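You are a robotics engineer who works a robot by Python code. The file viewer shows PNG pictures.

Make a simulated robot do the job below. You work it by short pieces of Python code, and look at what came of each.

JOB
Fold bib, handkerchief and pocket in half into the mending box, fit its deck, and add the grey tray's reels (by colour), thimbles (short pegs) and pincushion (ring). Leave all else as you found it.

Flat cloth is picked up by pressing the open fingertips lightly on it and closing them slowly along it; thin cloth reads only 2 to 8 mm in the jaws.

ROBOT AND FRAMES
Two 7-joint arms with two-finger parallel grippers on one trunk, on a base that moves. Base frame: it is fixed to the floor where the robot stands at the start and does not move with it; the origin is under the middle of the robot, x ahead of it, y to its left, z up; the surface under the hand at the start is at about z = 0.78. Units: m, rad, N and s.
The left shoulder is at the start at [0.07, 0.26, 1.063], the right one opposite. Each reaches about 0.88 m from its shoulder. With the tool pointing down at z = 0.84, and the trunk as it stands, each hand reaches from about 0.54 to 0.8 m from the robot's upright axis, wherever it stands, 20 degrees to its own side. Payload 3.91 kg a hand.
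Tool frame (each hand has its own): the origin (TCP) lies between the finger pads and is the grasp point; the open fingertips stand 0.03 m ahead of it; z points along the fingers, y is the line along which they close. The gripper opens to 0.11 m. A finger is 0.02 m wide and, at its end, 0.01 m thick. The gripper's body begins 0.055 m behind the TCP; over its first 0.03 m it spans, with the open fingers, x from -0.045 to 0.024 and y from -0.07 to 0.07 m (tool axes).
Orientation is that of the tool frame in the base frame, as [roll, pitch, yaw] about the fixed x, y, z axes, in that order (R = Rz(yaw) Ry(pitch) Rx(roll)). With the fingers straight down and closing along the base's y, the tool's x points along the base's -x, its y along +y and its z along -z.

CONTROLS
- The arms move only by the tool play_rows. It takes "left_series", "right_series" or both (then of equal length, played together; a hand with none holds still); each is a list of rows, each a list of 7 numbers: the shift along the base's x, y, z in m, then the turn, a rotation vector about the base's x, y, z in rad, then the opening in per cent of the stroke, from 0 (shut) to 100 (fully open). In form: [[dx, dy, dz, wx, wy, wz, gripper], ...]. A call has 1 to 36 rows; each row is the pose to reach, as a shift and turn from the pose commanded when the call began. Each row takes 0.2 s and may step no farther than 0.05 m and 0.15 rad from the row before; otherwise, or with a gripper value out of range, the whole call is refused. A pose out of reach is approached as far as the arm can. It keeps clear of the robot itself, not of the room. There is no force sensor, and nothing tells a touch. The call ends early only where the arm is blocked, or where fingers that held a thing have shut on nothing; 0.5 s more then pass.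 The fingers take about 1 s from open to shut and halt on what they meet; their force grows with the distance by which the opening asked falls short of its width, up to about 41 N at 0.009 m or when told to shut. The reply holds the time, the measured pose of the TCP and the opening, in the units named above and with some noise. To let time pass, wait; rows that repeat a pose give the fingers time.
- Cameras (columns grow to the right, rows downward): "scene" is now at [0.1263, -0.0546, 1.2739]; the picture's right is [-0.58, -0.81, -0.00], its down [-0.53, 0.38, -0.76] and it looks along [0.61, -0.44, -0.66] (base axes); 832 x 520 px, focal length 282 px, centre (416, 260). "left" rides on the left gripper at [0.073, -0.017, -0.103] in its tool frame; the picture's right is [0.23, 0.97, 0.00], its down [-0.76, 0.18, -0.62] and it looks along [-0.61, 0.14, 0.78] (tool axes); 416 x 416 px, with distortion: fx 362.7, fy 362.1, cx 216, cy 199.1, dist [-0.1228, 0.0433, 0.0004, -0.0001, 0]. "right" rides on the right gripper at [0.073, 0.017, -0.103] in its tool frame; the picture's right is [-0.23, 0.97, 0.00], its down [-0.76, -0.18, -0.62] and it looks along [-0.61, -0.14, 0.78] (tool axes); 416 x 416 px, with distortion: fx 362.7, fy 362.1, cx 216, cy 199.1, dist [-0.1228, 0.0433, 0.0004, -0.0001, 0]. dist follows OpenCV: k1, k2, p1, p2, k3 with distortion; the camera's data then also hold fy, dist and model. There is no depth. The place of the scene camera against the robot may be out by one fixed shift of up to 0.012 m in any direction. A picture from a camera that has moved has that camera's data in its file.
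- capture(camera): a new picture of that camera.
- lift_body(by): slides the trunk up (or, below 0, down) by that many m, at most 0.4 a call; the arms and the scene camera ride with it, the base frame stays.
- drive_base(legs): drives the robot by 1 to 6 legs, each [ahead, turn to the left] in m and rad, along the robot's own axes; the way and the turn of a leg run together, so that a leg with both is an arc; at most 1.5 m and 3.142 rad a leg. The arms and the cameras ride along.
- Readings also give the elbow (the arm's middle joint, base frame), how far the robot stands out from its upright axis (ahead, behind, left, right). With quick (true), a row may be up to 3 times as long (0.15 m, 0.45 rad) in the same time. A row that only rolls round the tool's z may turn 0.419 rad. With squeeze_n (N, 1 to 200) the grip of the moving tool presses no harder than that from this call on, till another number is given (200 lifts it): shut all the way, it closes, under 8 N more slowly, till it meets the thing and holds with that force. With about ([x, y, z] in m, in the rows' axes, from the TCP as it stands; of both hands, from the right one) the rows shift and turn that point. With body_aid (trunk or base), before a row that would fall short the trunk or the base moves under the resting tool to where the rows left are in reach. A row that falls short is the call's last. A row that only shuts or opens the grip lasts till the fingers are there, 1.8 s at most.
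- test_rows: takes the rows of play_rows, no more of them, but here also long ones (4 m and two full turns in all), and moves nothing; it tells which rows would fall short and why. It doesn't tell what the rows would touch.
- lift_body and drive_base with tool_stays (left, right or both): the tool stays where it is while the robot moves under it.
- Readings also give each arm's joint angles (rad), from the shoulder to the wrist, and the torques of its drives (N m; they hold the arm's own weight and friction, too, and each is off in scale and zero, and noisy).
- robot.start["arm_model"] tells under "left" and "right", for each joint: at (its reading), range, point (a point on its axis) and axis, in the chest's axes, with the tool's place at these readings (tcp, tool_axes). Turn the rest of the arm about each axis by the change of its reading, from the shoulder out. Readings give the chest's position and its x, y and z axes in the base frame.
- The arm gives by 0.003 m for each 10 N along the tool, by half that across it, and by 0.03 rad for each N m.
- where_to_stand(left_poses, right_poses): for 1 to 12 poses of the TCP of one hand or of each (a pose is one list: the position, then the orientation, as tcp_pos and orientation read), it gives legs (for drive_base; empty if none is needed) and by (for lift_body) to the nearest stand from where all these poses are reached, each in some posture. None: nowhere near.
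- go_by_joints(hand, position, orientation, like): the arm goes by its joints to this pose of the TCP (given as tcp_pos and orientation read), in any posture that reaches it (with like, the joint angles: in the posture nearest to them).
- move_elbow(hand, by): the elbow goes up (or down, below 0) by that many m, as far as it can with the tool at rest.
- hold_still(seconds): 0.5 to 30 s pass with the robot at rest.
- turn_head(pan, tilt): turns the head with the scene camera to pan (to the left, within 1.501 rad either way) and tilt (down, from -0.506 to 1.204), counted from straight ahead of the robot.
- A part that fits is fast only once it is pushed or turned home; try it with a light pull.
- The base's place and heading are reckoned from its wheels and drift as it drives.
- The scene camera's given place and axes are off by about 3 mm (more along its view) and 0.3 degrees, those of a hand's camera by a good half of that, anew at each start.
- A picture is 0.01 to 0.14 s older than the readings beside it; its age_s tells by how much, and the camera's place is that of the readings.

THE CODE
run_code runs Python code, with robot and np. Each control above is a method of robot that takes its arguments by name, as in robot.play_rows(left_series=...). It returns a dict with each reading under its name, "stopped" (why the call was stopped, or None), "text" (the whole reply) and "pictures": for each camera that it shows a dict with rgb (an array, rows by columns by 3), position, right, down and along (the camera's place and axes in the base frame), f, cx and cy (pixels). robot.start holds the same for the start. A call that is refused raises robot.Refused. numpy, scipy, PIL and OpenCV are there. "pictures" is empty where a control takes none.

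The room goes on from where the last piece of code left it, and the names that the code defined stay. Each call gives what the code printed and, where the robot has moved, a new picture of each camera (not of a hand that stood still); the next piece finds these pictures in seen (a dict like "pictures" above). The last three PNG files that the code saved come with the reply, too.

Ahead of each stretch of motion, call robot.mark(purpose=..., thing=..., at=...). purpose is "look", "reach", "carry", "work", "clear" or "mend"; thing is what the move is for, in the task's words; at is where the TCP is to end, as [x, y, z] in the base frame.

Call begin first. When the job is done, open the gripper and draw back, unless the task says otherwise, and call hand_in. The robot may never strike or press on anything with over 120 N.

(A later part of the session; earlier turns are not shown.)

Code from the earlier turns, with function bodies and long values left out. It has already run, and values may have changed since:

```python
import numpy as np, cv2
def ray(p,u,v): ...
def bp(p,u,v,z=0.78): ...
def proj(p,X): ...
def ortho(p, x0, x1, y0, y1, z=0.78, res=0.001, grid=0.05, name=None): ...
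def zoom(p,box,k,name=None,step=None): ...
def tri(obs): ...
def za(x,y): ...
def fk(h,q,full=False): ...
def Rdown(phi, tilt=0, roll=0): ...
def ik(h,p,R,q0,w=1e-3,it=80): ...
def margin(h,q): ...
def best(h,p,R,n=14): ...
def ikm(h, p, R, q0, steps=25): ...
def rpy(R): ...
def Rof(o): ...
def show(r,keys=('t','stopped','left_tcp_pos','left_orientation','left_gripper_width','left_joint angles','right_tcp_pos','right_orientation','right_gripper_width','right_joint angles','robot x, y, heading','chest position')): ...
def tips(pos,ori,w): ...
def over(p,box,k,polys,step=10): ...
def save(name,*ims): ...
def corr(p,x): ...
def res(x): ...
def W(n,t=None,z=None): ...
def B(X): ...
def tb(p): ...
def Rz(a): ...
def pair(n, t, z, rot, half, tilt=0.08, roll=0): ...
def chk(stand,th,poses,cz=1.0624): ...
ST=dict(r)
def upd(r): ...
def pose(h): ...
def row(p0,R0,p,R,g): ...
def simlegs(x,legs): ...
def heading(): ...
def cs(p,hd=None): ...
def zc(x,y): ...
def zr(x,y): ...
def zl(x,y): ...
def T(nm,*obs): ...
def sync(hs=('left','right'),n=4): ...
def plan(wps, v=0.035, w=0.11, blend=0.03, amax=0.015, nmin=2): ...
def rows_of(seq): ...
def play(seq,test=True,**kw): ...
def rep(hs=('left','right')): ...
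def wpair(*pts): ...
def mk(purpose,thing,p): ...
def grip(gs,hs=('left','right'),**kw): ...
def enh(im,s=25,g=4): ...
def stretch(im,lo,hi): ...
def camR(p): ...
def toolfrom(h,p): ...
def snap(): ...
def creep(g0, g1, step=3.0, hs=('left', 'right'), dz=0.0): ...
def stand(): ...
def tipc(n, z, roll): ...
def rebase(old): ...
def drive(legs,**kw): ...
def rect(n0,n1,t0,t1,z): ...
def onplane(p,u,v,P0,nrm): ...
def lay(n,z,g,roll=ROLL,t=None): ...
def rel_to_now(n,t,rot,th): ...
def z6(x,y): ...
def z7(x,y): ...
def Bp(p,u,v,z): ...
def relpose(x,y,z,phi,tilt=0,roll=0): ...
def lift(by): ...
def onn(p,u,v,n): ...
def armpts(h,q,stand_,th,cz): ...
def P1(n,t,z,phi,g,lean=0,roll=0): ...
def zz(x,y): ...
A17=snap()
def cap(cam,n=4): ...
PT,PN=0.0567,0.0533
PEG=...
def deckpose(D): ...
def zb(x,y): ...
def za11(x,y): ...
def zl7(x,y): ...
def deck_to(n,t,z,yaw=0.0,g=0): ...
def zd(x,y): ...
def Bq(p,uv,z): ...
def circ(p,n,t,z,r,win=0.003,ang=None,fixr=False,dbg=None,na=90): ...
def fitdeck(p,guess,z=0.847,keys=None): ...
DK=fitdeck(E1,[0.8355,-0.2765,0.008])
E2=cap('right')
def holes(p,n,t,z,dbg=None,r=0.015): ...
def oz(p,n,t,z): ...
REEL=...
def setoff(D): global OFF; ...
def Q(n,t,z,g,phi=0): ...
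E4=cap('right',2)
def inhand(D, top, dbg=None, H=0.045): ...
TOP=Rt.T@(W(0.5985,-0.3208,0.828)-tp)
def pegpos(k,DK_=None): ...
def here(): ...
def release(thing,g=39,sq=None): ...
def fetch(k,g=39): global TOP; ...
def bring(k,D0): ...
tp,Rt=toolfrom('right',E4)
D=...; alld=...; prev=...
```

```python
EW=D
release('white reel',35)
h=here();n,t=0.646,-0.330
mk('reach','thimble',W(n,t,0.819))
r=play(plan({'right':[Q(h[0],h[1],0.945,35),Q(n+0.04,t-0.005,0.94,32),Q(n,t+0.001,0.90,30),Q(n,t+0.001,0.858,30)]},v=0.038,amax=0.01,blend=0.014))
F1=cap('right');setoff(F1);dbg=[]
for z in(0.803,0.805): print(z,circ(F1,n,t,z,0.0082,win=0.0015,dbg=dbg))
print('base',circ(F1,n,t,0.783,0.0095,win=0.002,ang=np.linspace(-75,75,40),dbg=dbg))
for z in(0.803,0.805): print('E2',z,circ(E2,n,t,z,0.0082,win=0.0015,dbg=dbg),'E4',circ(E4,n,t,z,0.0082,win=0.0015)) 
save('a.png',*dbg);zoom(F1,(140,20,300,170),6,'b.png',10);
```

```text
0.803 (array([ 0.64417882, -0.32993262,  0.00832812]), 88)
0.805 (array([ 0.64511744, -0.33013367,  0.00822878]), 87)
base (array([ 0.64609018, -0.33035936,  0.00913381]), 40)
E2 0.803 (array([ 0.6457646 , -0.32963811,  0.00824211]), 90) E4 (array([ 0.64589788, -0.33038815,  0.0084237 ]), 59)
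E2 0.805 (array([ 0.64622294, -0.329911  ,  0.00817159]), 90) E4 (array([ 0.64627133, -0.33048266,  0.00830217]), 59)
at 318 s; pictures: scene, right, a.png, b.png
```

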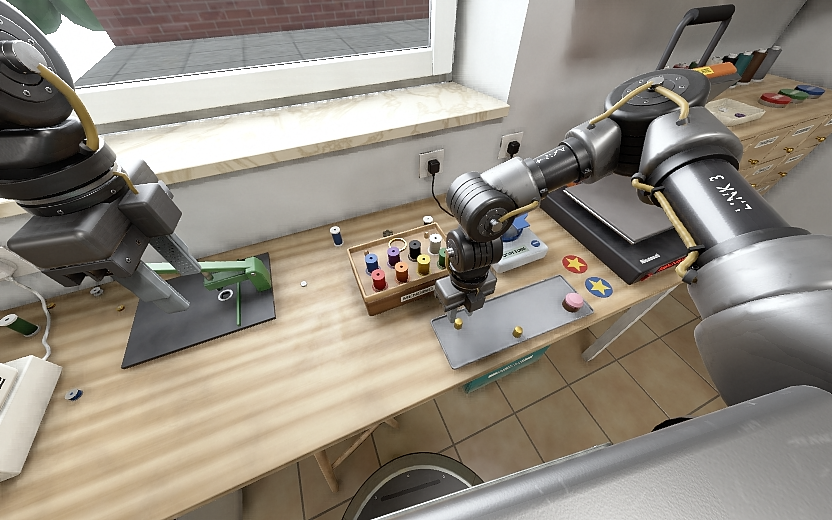

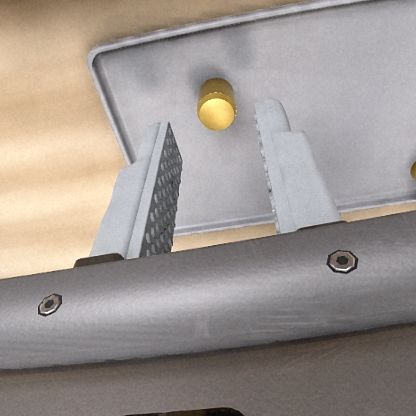

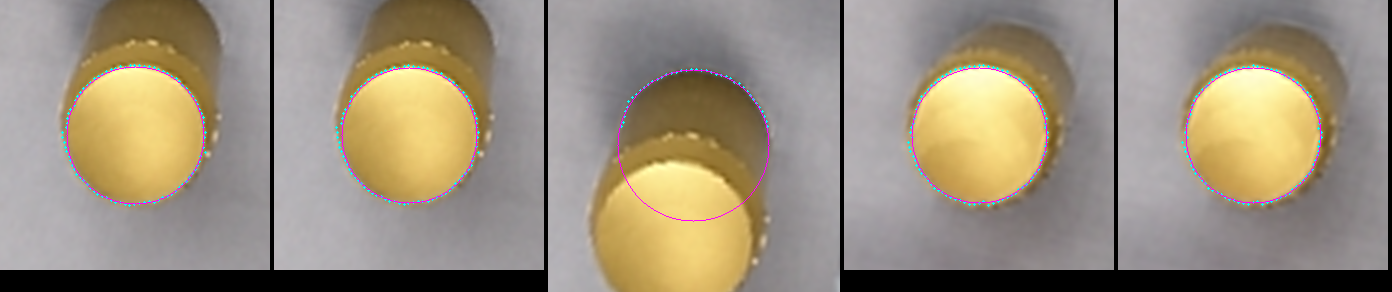

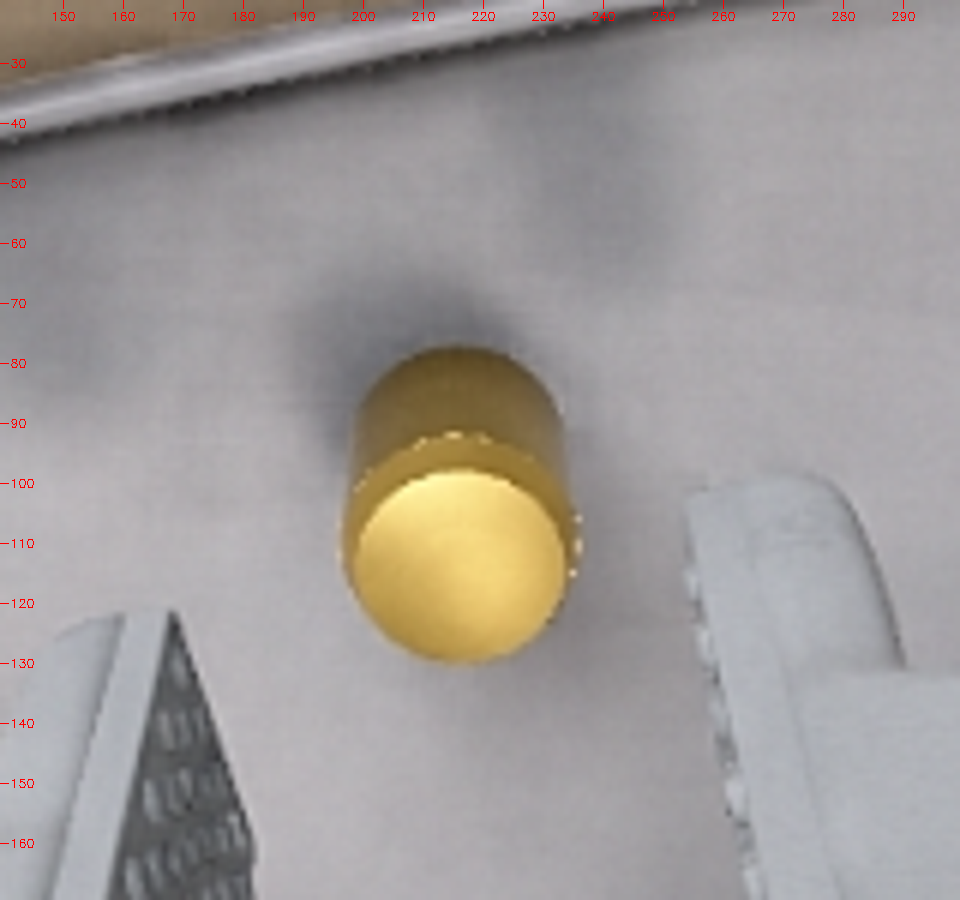

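```python
ZT=0.8075
def thim_grasp(n,t):
    global TOP
    play(plan({'right':[Q(n,t+0.001,0.846,30),Q(n,t+0.001,0.820,30)]},v=0.014,amax=0.005,blend=0.004))
    grip([0],['right'],squeeze_n=10)
    D=cap('right',3);setoff(D);tp,Rt=toolfrom('right',D);dbg=[]
    c,i=circ(D,B(tp)[0]-0.0005,B(tp)[1]-0.001,ZT,0.0081,win=0.0015,dbg=dbg)
    TOP=Rt.T@(W(c[0],c[1],ZT)-tp);print(' in hand',np.round(TOP,4),round(c[2],4),i,'w',ST['right_gripper_width'])
    assert 0.013<ST['right_gripper_width']<0.021
    return D,dbg
def hover(nm,pn,pt,D0,zs,dz,zc=0.955):
    h=here();tp,Rt=toolfrom('right',D0);io=B(Rt@TOP)
    mk('carry',nm,W(pn,pt,zs))
    d=np.array([pn,pt])-h[:2];u=d/np.linalg.norm(d)
    play(plan({'right':[Q(h[0],h[1],0.89,0),Q(h[0]+0.04*u[0],h[1]+0.04*u[1],zc,0),Q(pn-io[0],pt-io[1],zc,0),Q(pn-io[0],pt-io[1],zs+dz,0)]},v=0.036,amax=0.008,blend=0.016))
    D=cap('right',4);setoff(D);return D
PEG['thL']=(PN,1.5*PT);PEG['thR']=(PN,-1.5*PT);PEG['ring']=(PN,0)
D0,dbg=thim_grasp(0.6462,-0.3304)
pn,pt=pegpos('thL')+[0.001,-0.001];print(pn,pt)
F2=hover('thimble',pn,pt,D0,0.884,0.04)
tp,Rt=toolfrom('right',F2);X=B(tp+Rt@TOP);print('thimble top',np.round(X,4),circ(F2,X[0],X[1],X[2],0.0081,win=0.0015,dbg=dbg))
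print('peg base',circ(F2,pn,pt,0.847,0.0065,win=0.002,ang=np.linspace(-80,80,40),dbg=dbg))
save('a.png',*dbg);zoom(F2,(140,20,300,190),6,'b.png',10);
```

```text
in hand [-0.0004  0.0012  0.0126] 0.0081 86 w 0.0175
0.8898356537883702 -0.19205555677212385
thimble top [ 0.8896 -0.1915  0.9116] (array([ 0.88960329, -0.19158437,  0.00816401]), 80)
peg base (array([ 0.89032737, -0.19283527,  0.00614774]), 40)
at 325 s; pictures: scene, right, a.png, b.png
```

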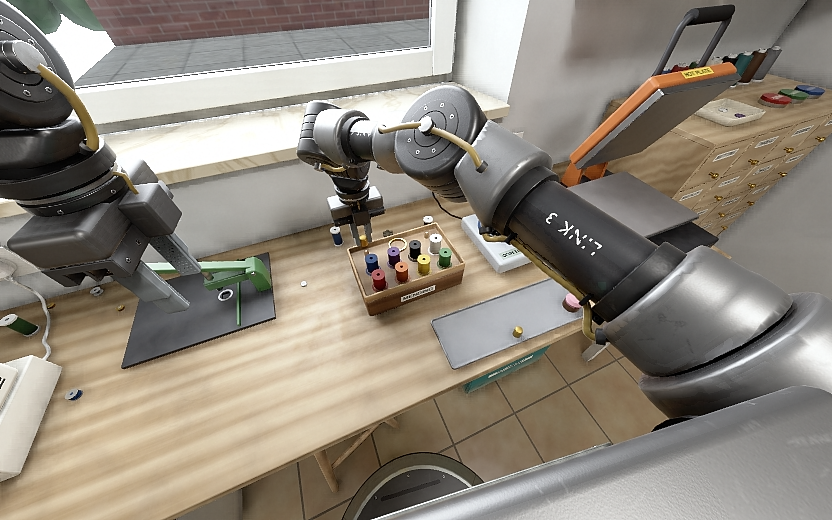

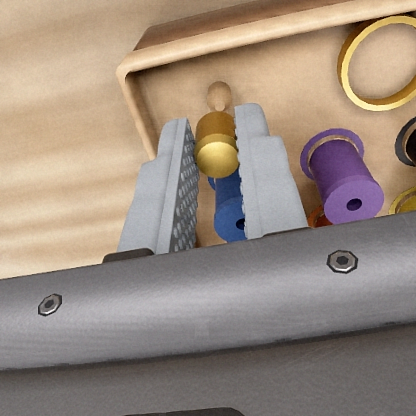

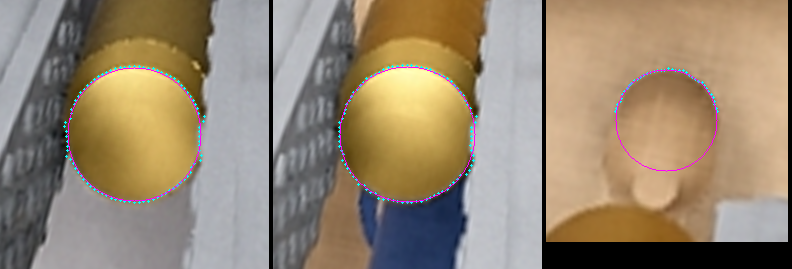

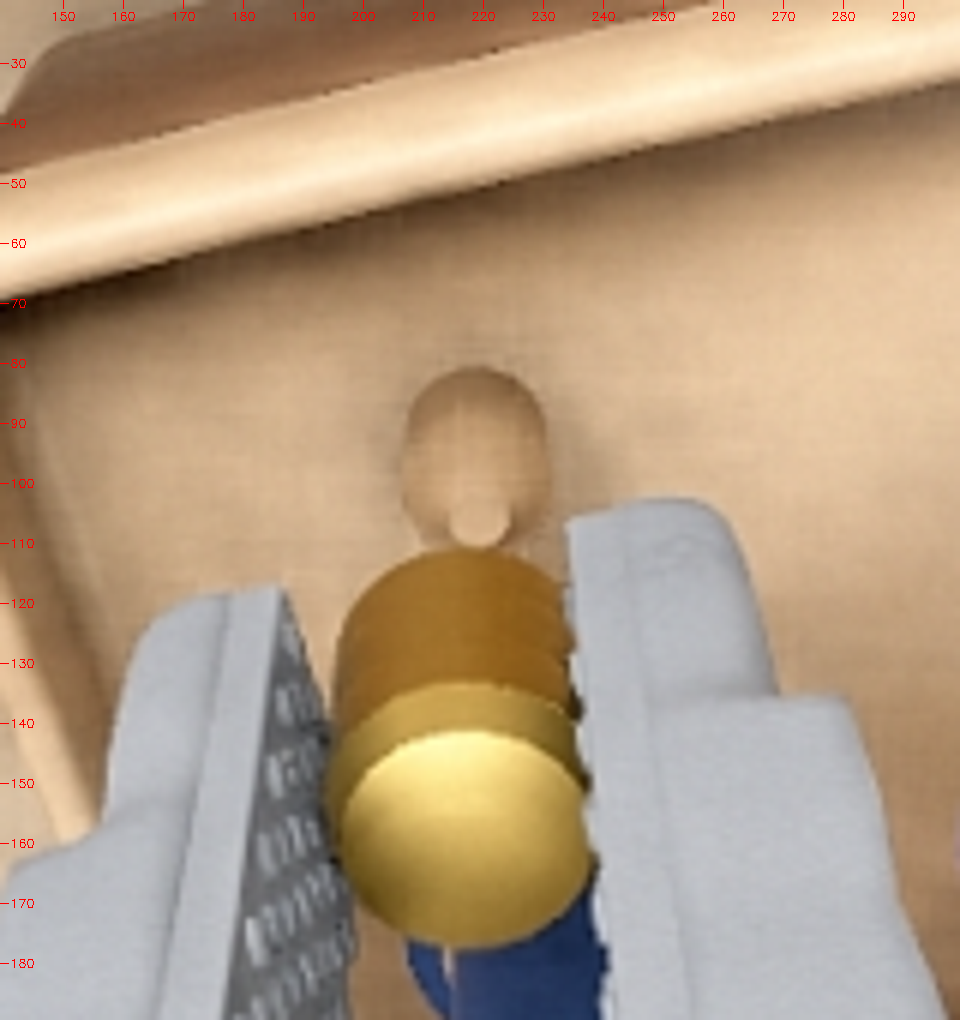

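```python
rep(['right']);print(np.round(B(ST['right_elbow']),3))
def seat(nm,D,cor,zs,z1,ztop,r_,win=0.0015):
    g=B(toolfrom('right',D)[0])[:2]+cor
    mk('work',nm,W(g[0],g[1],zs))
    play(plan({'right':[Q(g[0],g[1],zs+z1,0),Q(g[0],g[1],zs-0.0005,0)]},v=0.007,amax=0.003,blend=0.002))
    D=cap('right',3);tp,Rt=toolfrom('right',D);X=B(tp+Rt@TOP);dbg=[]
    c,i=circ(D,X[0],X[1],X[2],r_,win=win,dbg=dbg)
    print(' top',np.round(X,4),'expected z',ztop,'slip',np.round(c[:2]-X[:2],4),i);return D,dbg
F3,dbg=seat('thimble',F2,np.array([0.0006,-0.0012]),0.884,0.022,ZT+0.064,0.0081);rep(['right'])
zoom(F3,(140,20,300,190),6,'b.png',10);
```

```text
right B [ 0.8893 -0.1914  0.9237] err [1.1 0.4 0. ] rot [0.001 0.003 0.002] w 0.0173 q [1.74, -0.305, -2.286, 0.665, -1.18, 0.693, -0.689] tq [27.18, 2.0, 2.74, -4.32, -0.03, -0.12, -0.05]
[ 0.654 -0.275  1.223]
 top [ 0.8905 -0.1927  0.8704] expected z 0.8714999999999999 slip [ 0. -0.] 66
right B [ 0.8901 -0.1926  0.8825] err [ 1.3  0.4 -0.5] rot [0.002 0.005 0.002] w 0.0173 q [1.658, -0.319, -2.327, 0.618, -1.126, 0.674, -0.681] tq [26.57, 0.65, 2.9, -4.79, 0.08, -0.13, -0.02]
at 326 s; pictures: scene, right, b.png
```

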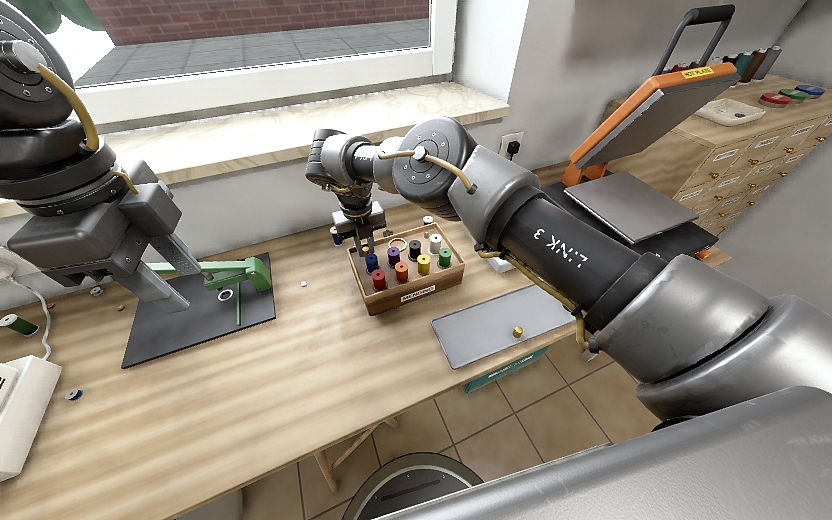

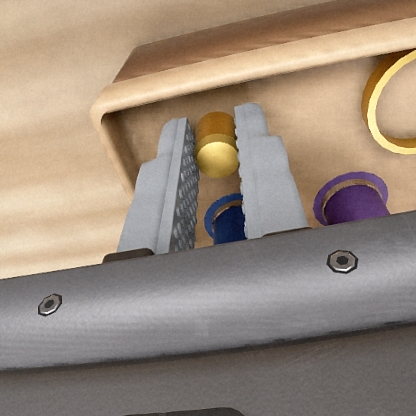

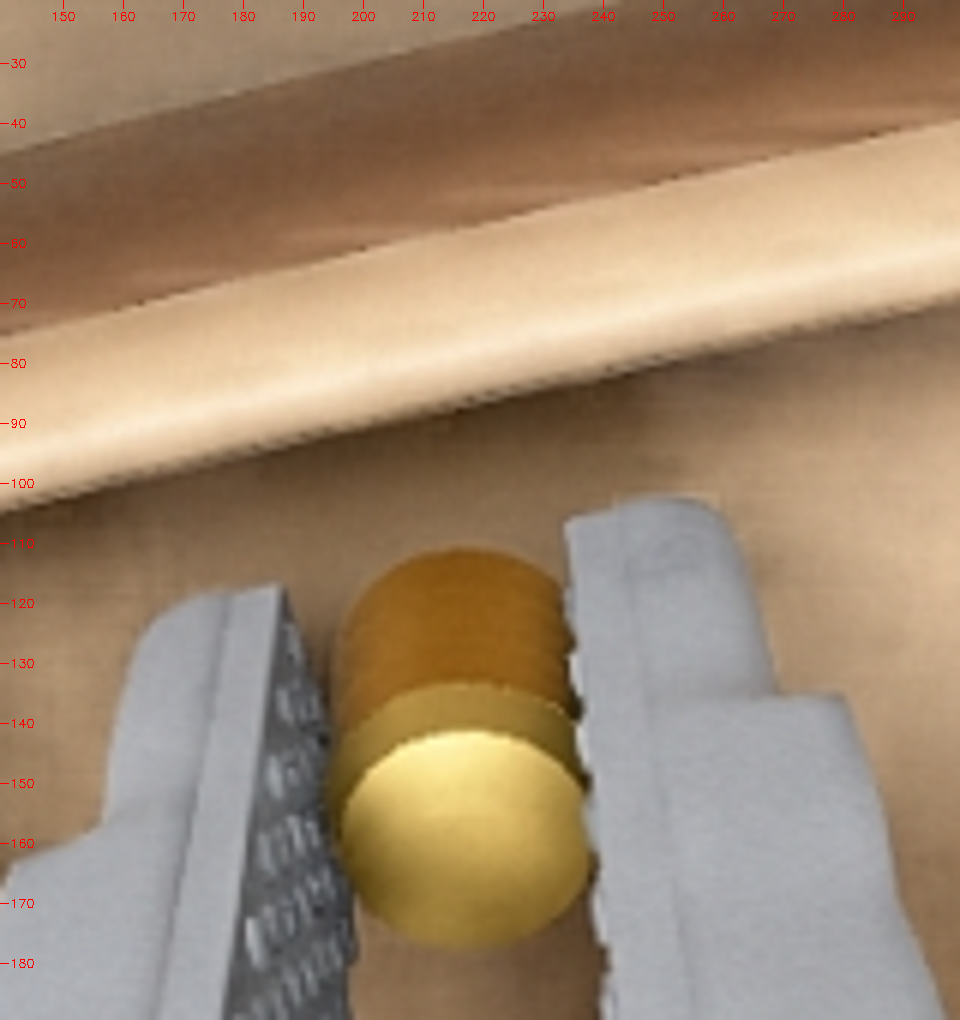

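```python
release('thimble',30)
h=here();n,t=0.575,-0.4436
mk('reach','thimble',W(n,t,0.82))
r=play(plan({'right':[Q(h[0],h[1],0.948,30),Q(n+0.04,t+0.025,0.94,30),Q(n,t+0.001,0.90,30),Q(n,t+0.001,0.858,30)]},v=0.038,amax=0.01,blend=0.014))
F4=cap('right');setoff(F4);dbg=[]
c,i=circ(F4,n,t,ZT,0.0081,win=0.002,dbg=dbg);print(c,i);assert i>60 and abs(c[2]-0.0081)<0.0005
D0,d2=thim_grasp(c[0],c[1]);dbg+=d2
pn,pt=pegpos('thR')+[0.0,0.0005];print(pn,pt)
F5=hover('thimble',pn,pt,D0,0.8835,0.04)
tp,Rt=toolfrom('right',F5);X=B(tp+Rt@TOP);print('thimble top',np.round(X,4),circ(F5,X[0],X[1],X[2],0.0081,win=0.0015,dbg=dbg))
pb,j=circ(F5,pn,pt,0.847,0.0062,win=0.002,ang=np.linspace(-80,80,40),dbg=dbg);print('peg base',pb,j)
save('a.png',*dbg);zoom(F5,(140,20,300,190),5,'b.png',10);rep(['right'])
```

```text
[ 0.57480263 -0.44295976  0.00810245] 87
 in hand [-0.0005  0.0012  0.0123] 0.0081 82 w 0.0175
0.8903048554791864 -0.3600374504634401
thimble top [ 0.8901 -0.3598  0.9117] (array([ 0.89013355, -0.35979693,  0.00812055]), 82)
peg base [ 0.89012599 -0.36074645  0.00602485] 35
right B [ 0.8898 -0.3597  0.9236] err [1.  0.3 0. ] rot [-0.001  0.002  0.002] w 0.0175 q [1.777, 0.063, -2.236, 0.901, -1.164, 0.557, -0.855] tq [27.41, 1.19, 4.58, -3.57, 0.06, -0.13, -0.06]
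at 338 s; pictures: scene, right, a.png, b.png
```

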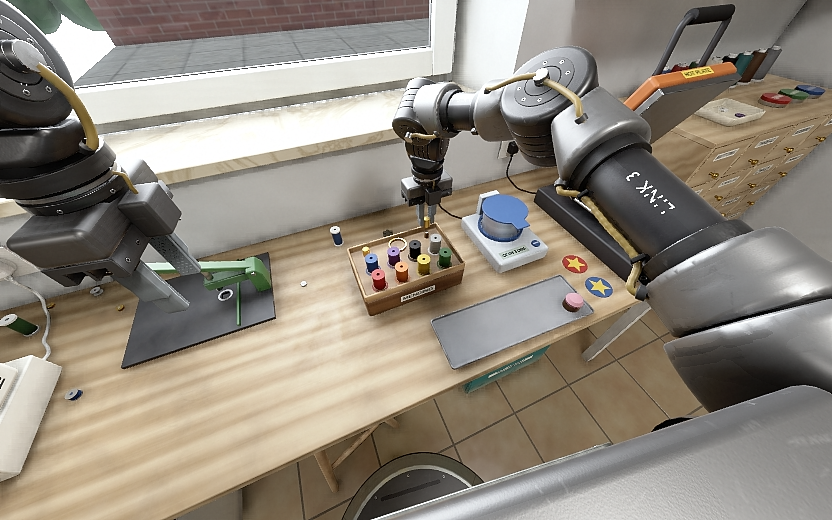

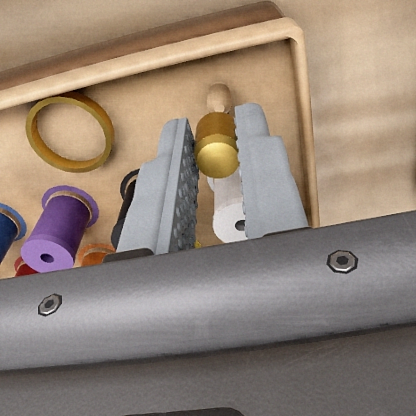

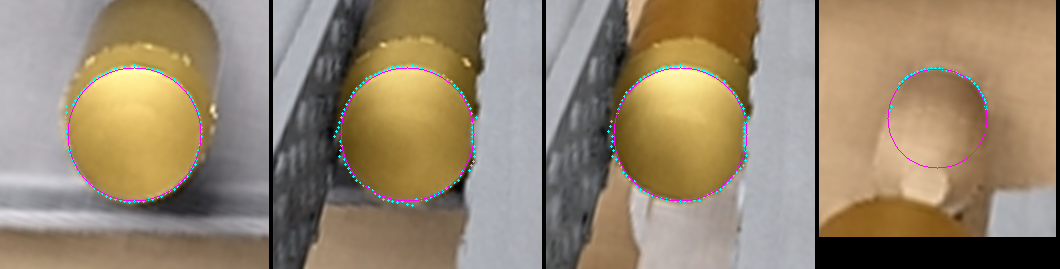

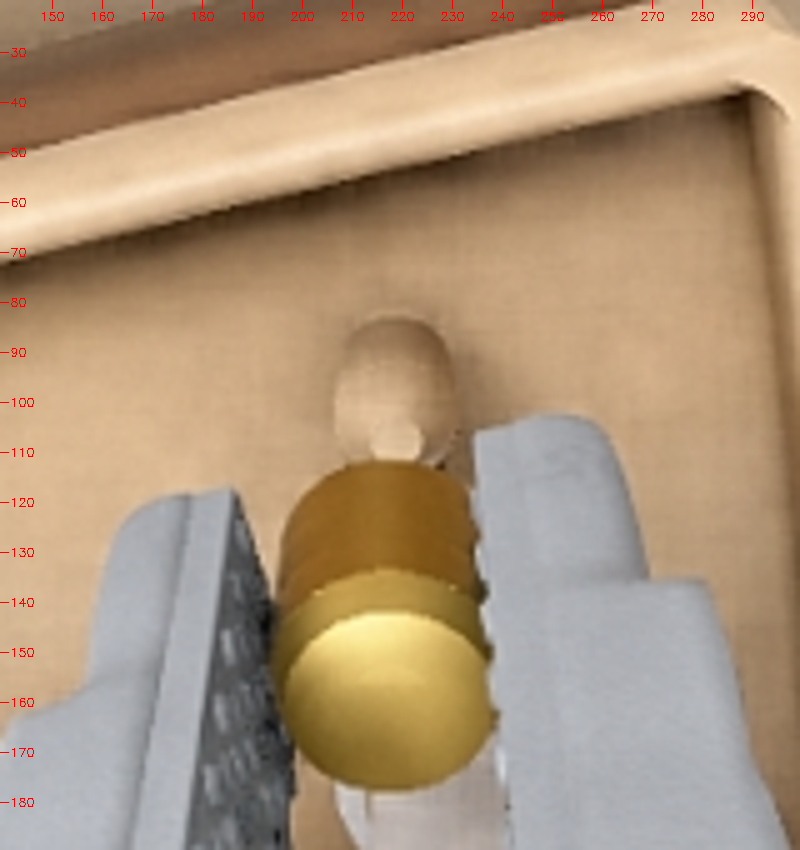

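```python
F6,dbg=seat('thimble',F5,np.array([-0.0002,-0.0009]),0.883,0.022,ZT+0.0635,0.0081);rep(['right'])
tp,Rt=toolfrom('right',F6);assert B(tp+Rt@TOP)[2]<0.8725
release('thimble',30)
h=here();n,t=0.583,-0.611
mk('reach','pincushion',W(n,t,0.82))
r=play(plan({'right':[Q(h[0],h[1],0.948,30),Q(n+0.04,t+0.035,0.935,52),Q(n,t+0.001,0.90,54),Q(n,t+0.001,0.865,54)]},v=0.038,amax=0.01,blend=0.014))
G1=cap('right');setoff(G1)
rn,rt=pegpos('ring')
save('a.png',*[ortho(tb(p),rn-0.035,rn+0.035,rt-0.035,rt+0.035,z=0.855,res=0.00015,grid=0.01) for p in(F2,F5,F3)])
zoom(G1,(110,0,330,200),5,'b.png',10)
zoom(A17[0],(550,280,600,325),16,'c.png',10);print(rn,rt)
```

```text
top [ 0.8901 -0.3604  0.87  ] expected z 0.871 slip [ 0. -0.] 82
right B [ 0.8897 -0.3604  0.882 ] err [ 1.2  0.5 -0. ] rot [-0.001  0.002  0.003] w 0.0175 q [1.702, 0.056, -2.246, 0.867, -1.115, 0.52, -0.852] tq [28.06, 0.39, 4.43, -4.24, 0.08, -0.14, -0.1]
0.8895702546337783 -0.27579650361778196
at 345 s; pictures: scene, right, a.png, b.png, c.png
```

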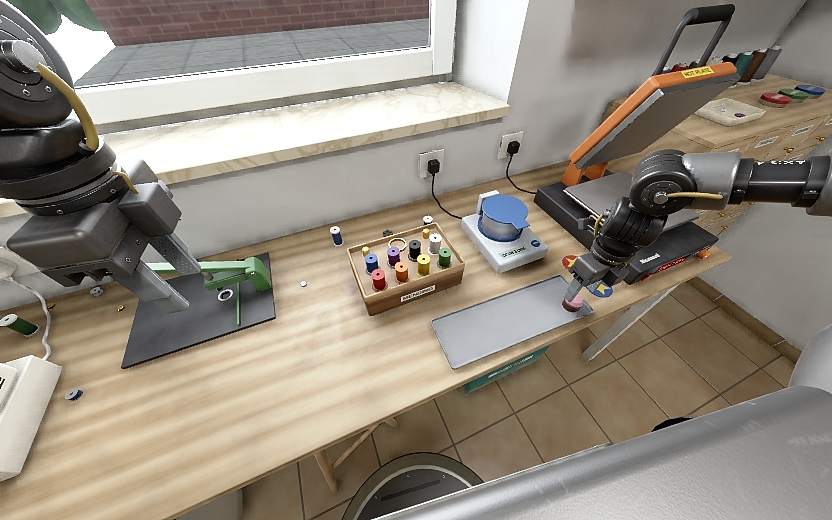

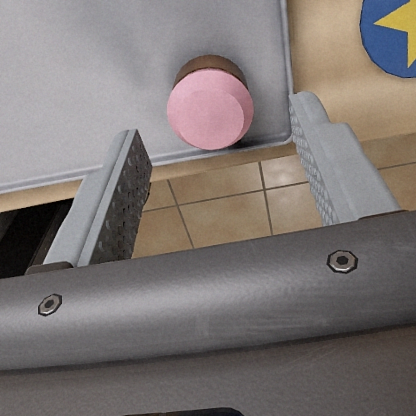

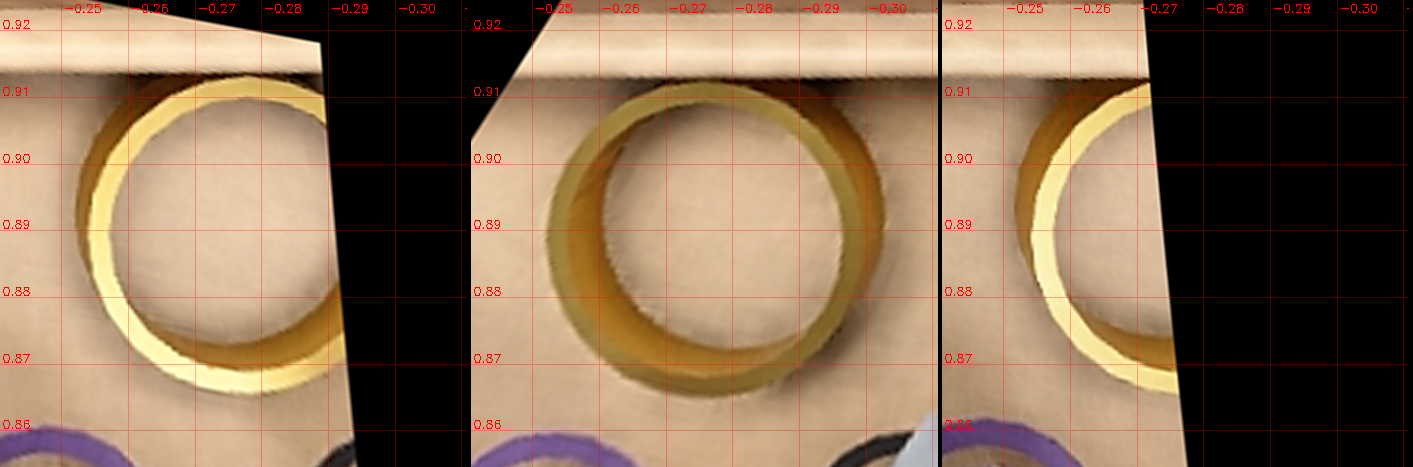

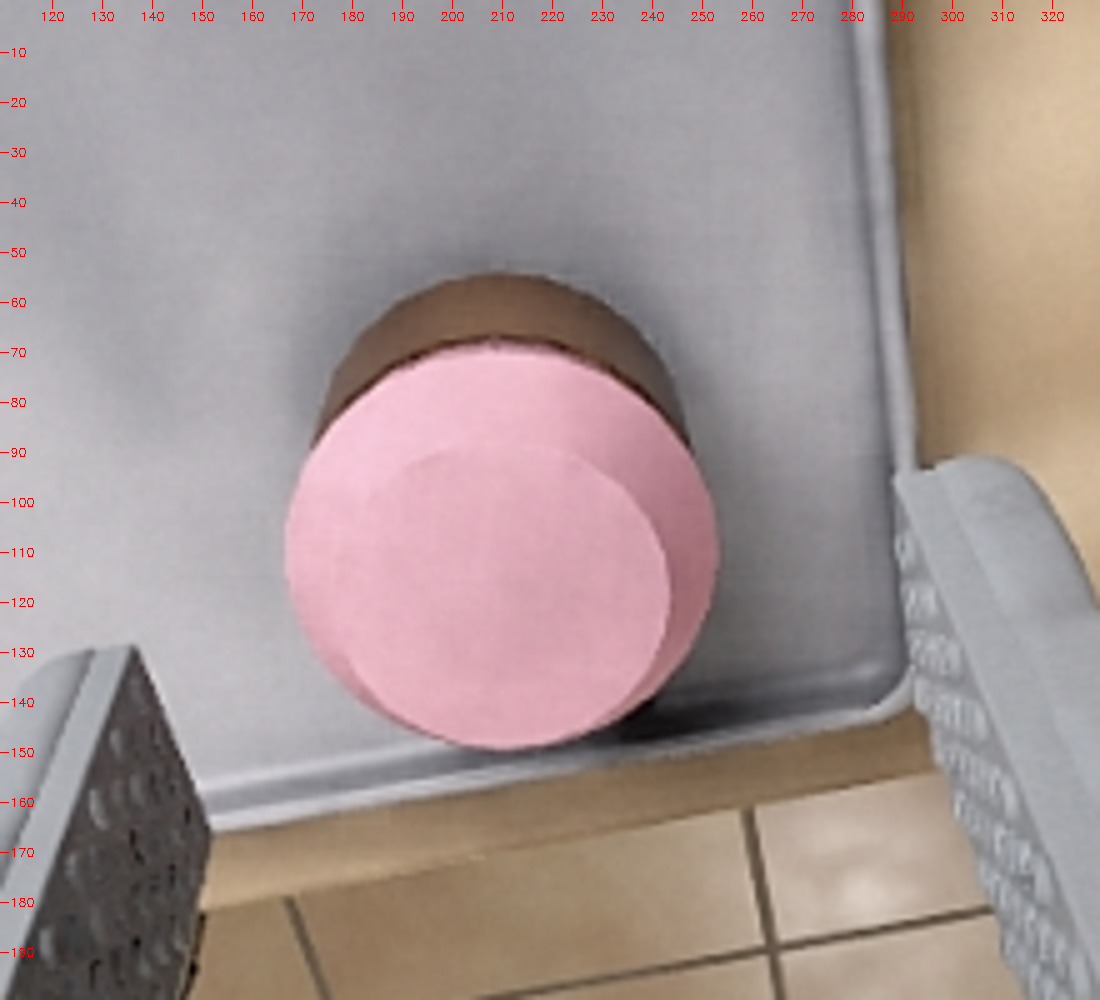

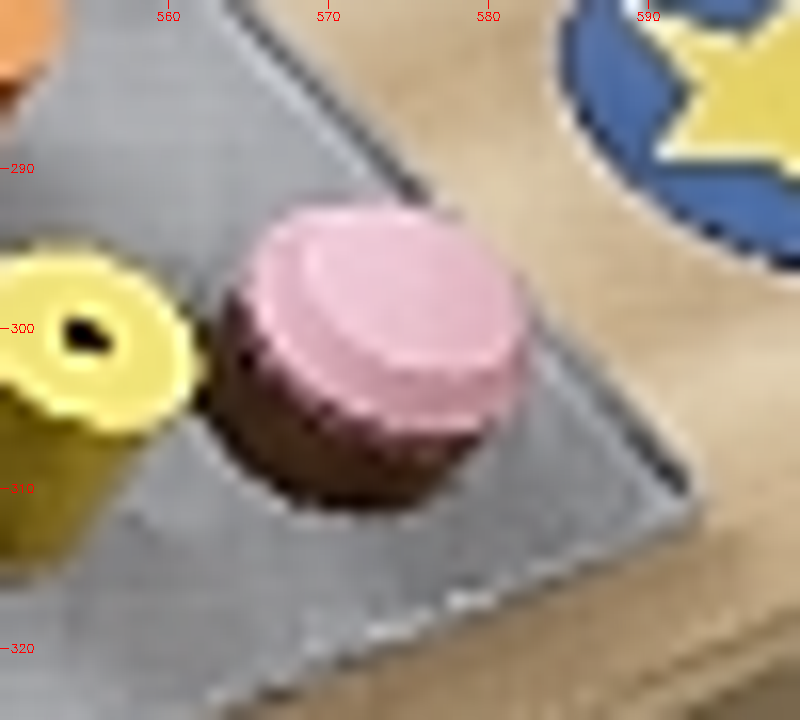

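```python
dbg=[]
for z in(0.855,0.857):
    print(z,[np.round(circ(p,0.8895,tt,z,0.0205,win=0.0012)[0],4) for p,tt in((F2,-0.2775),(F5,-0.276))],np.round(circ(F5,0.8895,-0.276,z,0.0236,win=0.001)[0],4))
print('foot',circ(G1,0.583,-0.609,0.783,0.019,win=0.003,ang=np.linspace(-50,75,50),dbg=dbg))
for z in(0.803,0.806,0.809): print('pad',z,circ(G1,0.583,-0.609,z,0.021,win=0.003,ang=np.r_[np.linspace(60,130,30),np.linspace(230,290,30)],dbg=dbg if z==0.806 else None))
for z in(0.813,0.817): print('top',z,circ(G1,0.583,-0.609,z,0.015,win=0.003,dbg=dbg))
T('top',(G1,110+505/5-0.5,595/5-0.5),(A17[0],550+412/16-0.5,280+287/16-0.5))
save('a.png',*dbg)
```

```text
0.855 [array([ 0.8894, -0.2777,  0.0205]), array([ 0.8886, -0.2758,  0.0206])] [ 0.8886 -0.2758  0.0237]
0.857 [array([ 0.8903, -0.2769,  0.0202]), array([ 0.8895, -0.2769,  0.0204])] [ 0.8895 -0.2769  0.0234]
foot (array([ 0.58277802, -0.60862894,  0.01960545]), 46)
pad 0.803 (array([ 0.57976554, -0.60795695,  0.02133155]), 59)
pad 0.806 (array([ 0.58111589, -0.60830605,  0.02094533]), 59)
pad 0.809 (array([ 0.5824692 , -0.60865407,  0.02055929]), 59)
top 0.813 (array([ 0.5803427 , -0.60817782,  0.01587207]), 55)
top 0.817 (array([ 0.58224198, -0.60866517,  0.01546682]), 55)
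top [ 0.5838 -0.61    0.8203] [[1.1, 1.0], [-0.3, -0.1]]
at 345 s; pictures: a.png
```

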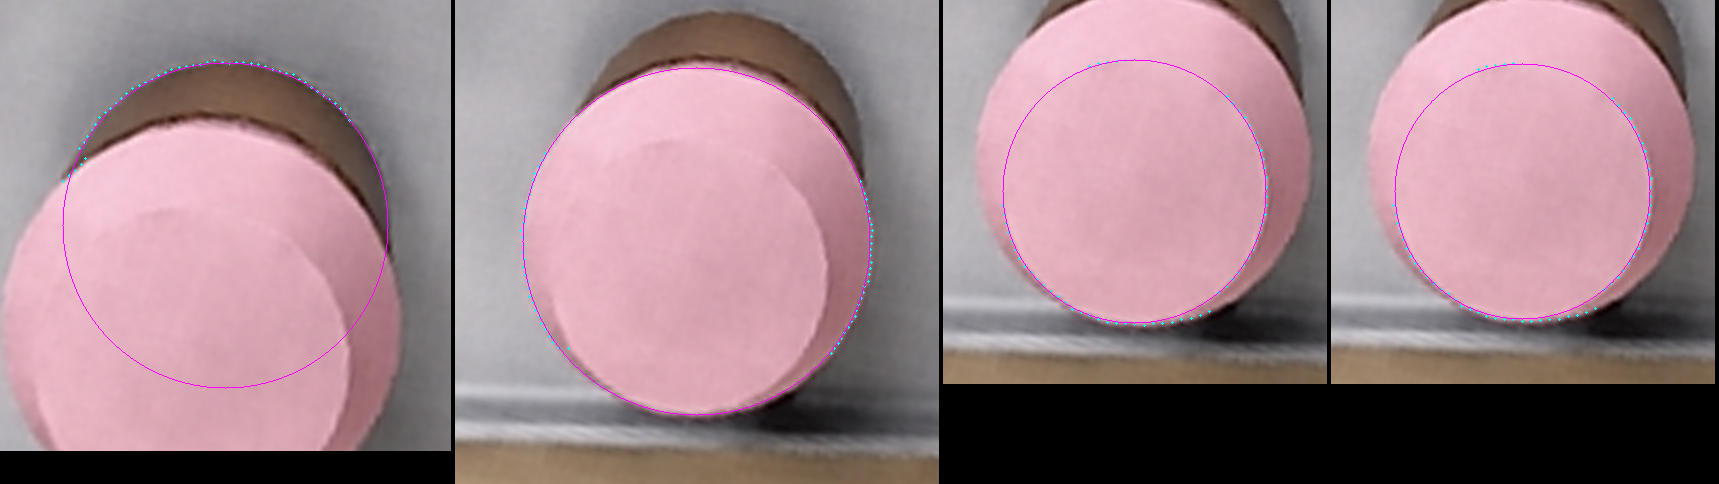

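```python
n,t=0.5828,-0.6087
r=play(plan({'right':[Q(n,t+0.0011,0.853,52),Q(n,t+0.0011,0.8265,52)]},v=0.014,amax=0.005,blend=0.004))
G2=cap('right');dbg=[]
for z in(0.783,0.785): print('foot',z,np.round(circ(G2,n,t,z,0.0196,win=0.0015,ang=np.linspace(-45,65,50),dbg=dbg if z==0.783 else None)[0],5),np.round(circ(G1,n,t,z,0.0196,win=0.0015,ang=np.linspace(-50,70,50))[0],5))
for z in(0.807,0.810): print('pad',z,[np.round(circ(p,n,t,z,0.0205,win=0.002,ang=np.r_[np.linspace(60,140,30),np.linspace(220,290,30)])[0],5) for p in(G2,G1)])
for z in(0.817,0.819): print('top',z,[np.round(circ(p,n,t,z,0.0154,win=0.0015)[0],5) for p in(G2,G1)])
r=grip([0],['right'],squeeze_n=12);rep(['right'])
G3=cap('right');setoff(G3)
print('held foot',circ(G3,n,t,0.783,0.0196,win=0.0015,ang=np.linspace(-40,60,50),fixr=True,dbg=dbg),'free foot',circ(G2,n,t,0.783,0.0196,win=0.0015,ang=np.linspace(-40,60,50),fixr=True))
print('held top',circ(G3,n,t,0.818,0.0154,win=0.0015,dbg=dbg),'free top',circ(G2,n,t,0.818,0.0154,win=0.0015))
print(np.round(B(toolfrom('right',G3)[0]),5))
save('a.png',*dbg);zoom(G3,(110,20,330,220),5,'b.png',10);
```

```text
foot 0.783 [ 0.58218 -0.6089   0.01988] [ 0.58269 -0.60863  0.01968]
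foot 0.785 [ 0.58318 -0.60912  0.01961] [ 0.58347 -0.60883  0.01946]
pad 0.807 [array([ 0.58056, -0.60859,  0.02107]), array([ 0.58155, -0.60842,  0.02082])]
pad 0.81 [array([ 0.58238, -0.60898,  0.02056]), array([ 0.5829 , -0.60877,  0.02044])]
top 0.817 [array([ 0.58156, -0.60881,  0.01561]), array([ 0.58226, -0.60866,  0.01547])]
top 0.819 [array([ 0.58286, -0.6091 ,  0.01534]), array([ 0.58321, -0.6089 ,  0.01526])]
right B [ 0.5827 -0.6091  0.8268] err [ 1.  -0.7  0.2] rot [ 0.001 -0.002  0.002] w 0.0386 q [1.735, 1.168, -2.161, 1.95, -1.134, -0.098, -0.998] tq [15.31, -1.68, 7.54, 0.08, -0.08, -0.12, -0.02]
held foot (array([ 0.58225453, -0.6087051 ,  0.0196    ]), 50) free foot (array([ 0.58247983, -0.60884126,  0.0196    ]), 50)
held top (array([ 0.58168881, -0.60882354,  0.0155613 ]), 83) free top (array([ 0.58220903, -0.60895776,  0.01547765]), 70)
[ 0.58347 -0.60801  0.82732]
at 348 s; pictures: scene, right, a.png, b.png
```

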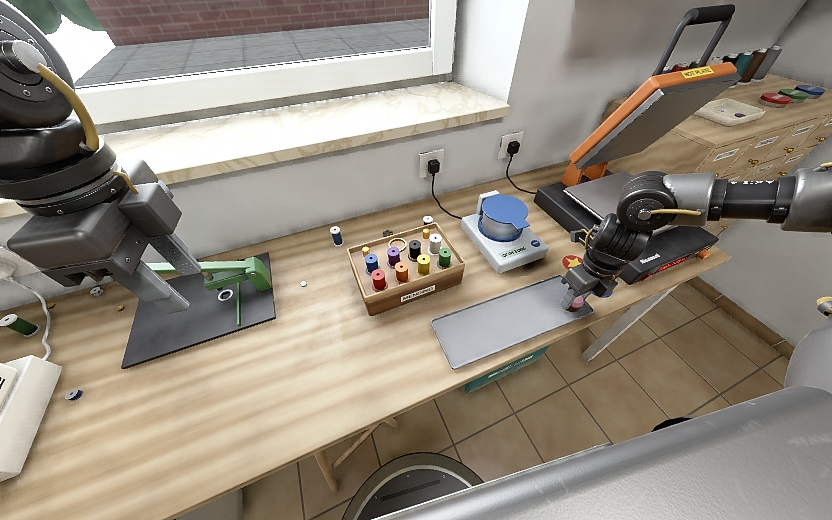

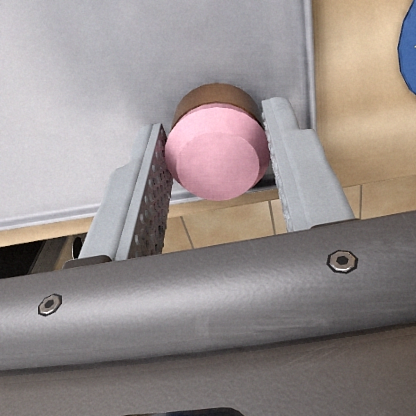

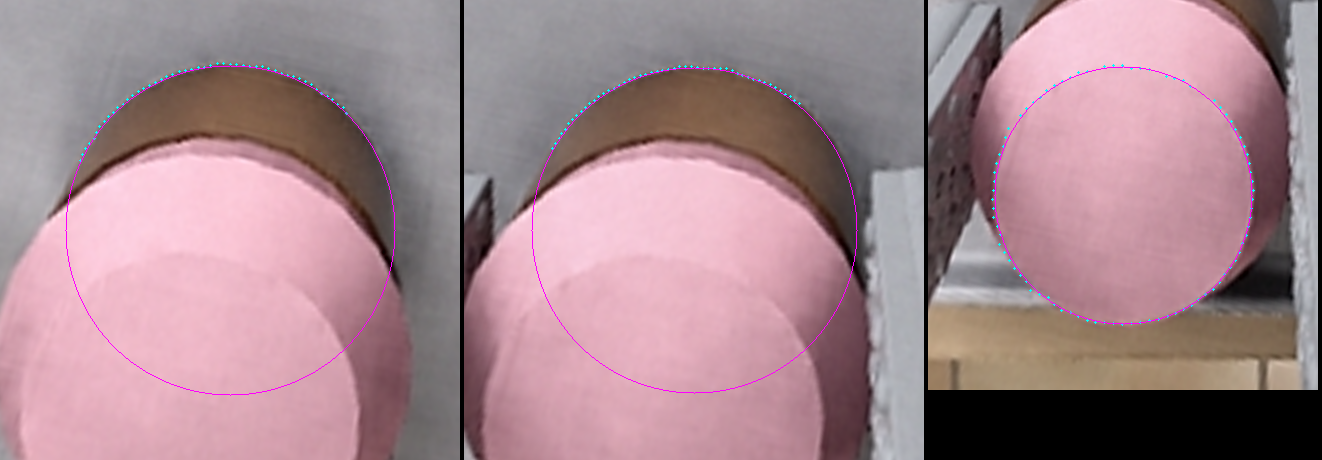

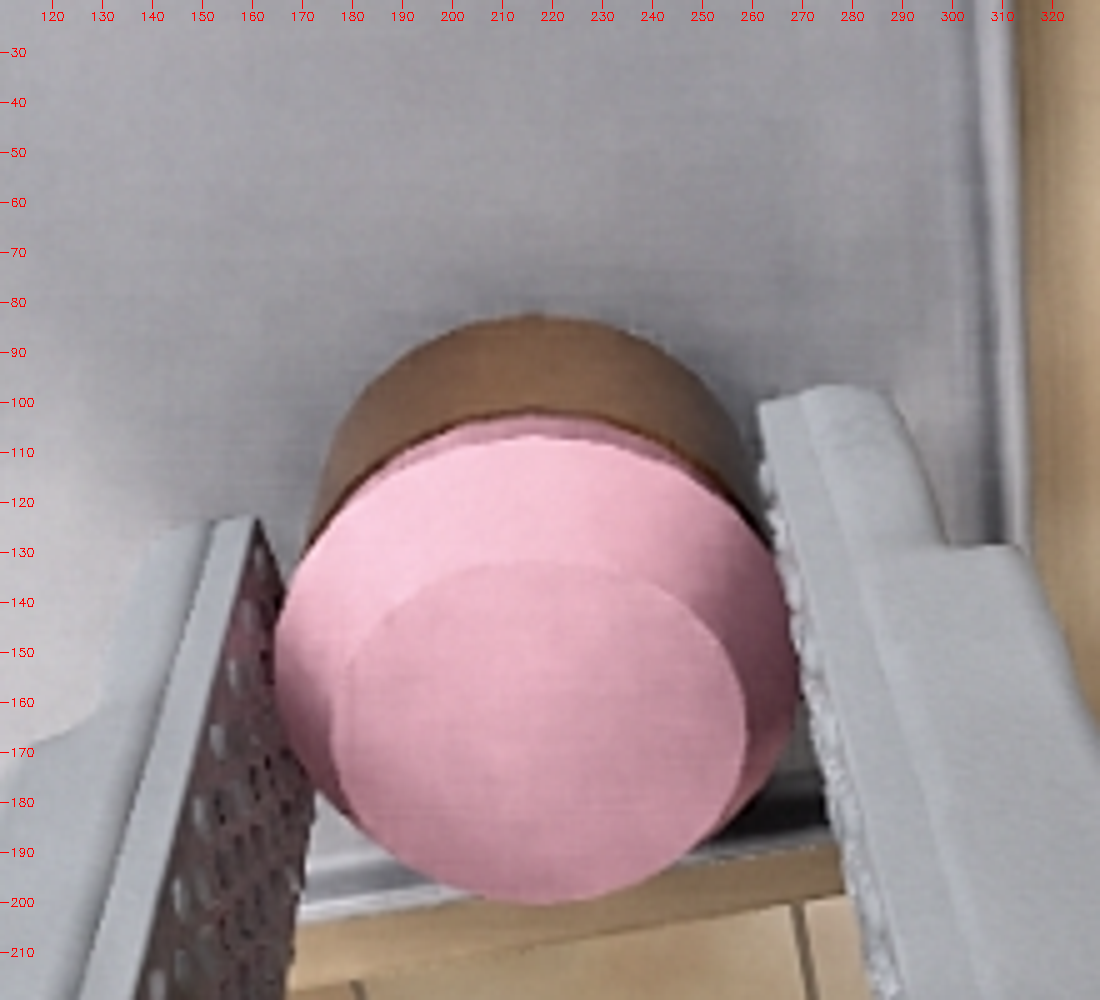

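```python
tp,Rt=toolfrom('right',G3)
c,i=circ(G3,n,t,0.7835,0.0196,win=0.0015,ang=np.linspace(-40,60,50),fixr=True)
TOP=Rt.T@(W(c[0],c[1],0.7835)-tp);print(np.round(TOP,4))
ZS=0.847+TOP[2]
G4=hover('pincushion',0.8899,-0.2769,G3,ZS,0.0135,zc=0.96)
tp,Rt=toolfrom('right',G4);X=B(tp+Rt@TOP);dbg=[]
print('foot pred',np.round(X,4),'seen',circ(G4,X[0],X[1],X[2],0.0196,win=0.0008,ang=np.linspace(-40,60,50),fixr=True,dbg=dbg))
print('ring outer',circ(G4,0.8899,-0.2769,0.857,0.0234,win=0.0012,ang=np.linspace(-75,85,60),fixr=True,dbg=dbg))
print('ring inner',circ(G4,0.8899,-0.2769,0.857,0.0203,win=0.0008,ang=np.linspace(-45,55,50),fixr=True,dbg=dbg))
print('tool z',np.round(B(Rt[:,2]),4),'at grasp',np.round(B(toolfrom('right',G3)[1][:,2]),4))
save('a.png',*dbg);save('b.png',zoom(G4,(150,50,290,210),5,None,10),zoom(G3,(150,50,290,210),5,None,10));rep(['right'])
```

```text
[-0.001   0.0008  0.0438]
foot pred [ 0.8896 -0.2766  0.8599] seen (array([ 0.88962485, -0.27657176,  0.0196    ]), 50)
ring outer (array([ 0.88961203, -0.27726084,  0.0234    ]), 55)
ring inner (array([ 0.88963266, -0.27721531,  0.0203    ]), 49)
tool z [-4.e-04  1.e-04 -1.e+00] at grasp [-3.0e-04  1.1e-03 -1.0e+00]
right B [ 0.89   -0.2767  0.9033] err [ 0.9 -0.2 -0.3] rot [ 0.001 -0.002  0.002] w 0.0386 q [1.724, -0.086, -2.192, 0.833, -1.175, 0.531, -0.761] tq [28.05, 0.92, 4.55, -3.54, -0.05, -0.15, -0.01]
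at 353 s; pictures: scene, right, a.png, b.png
```

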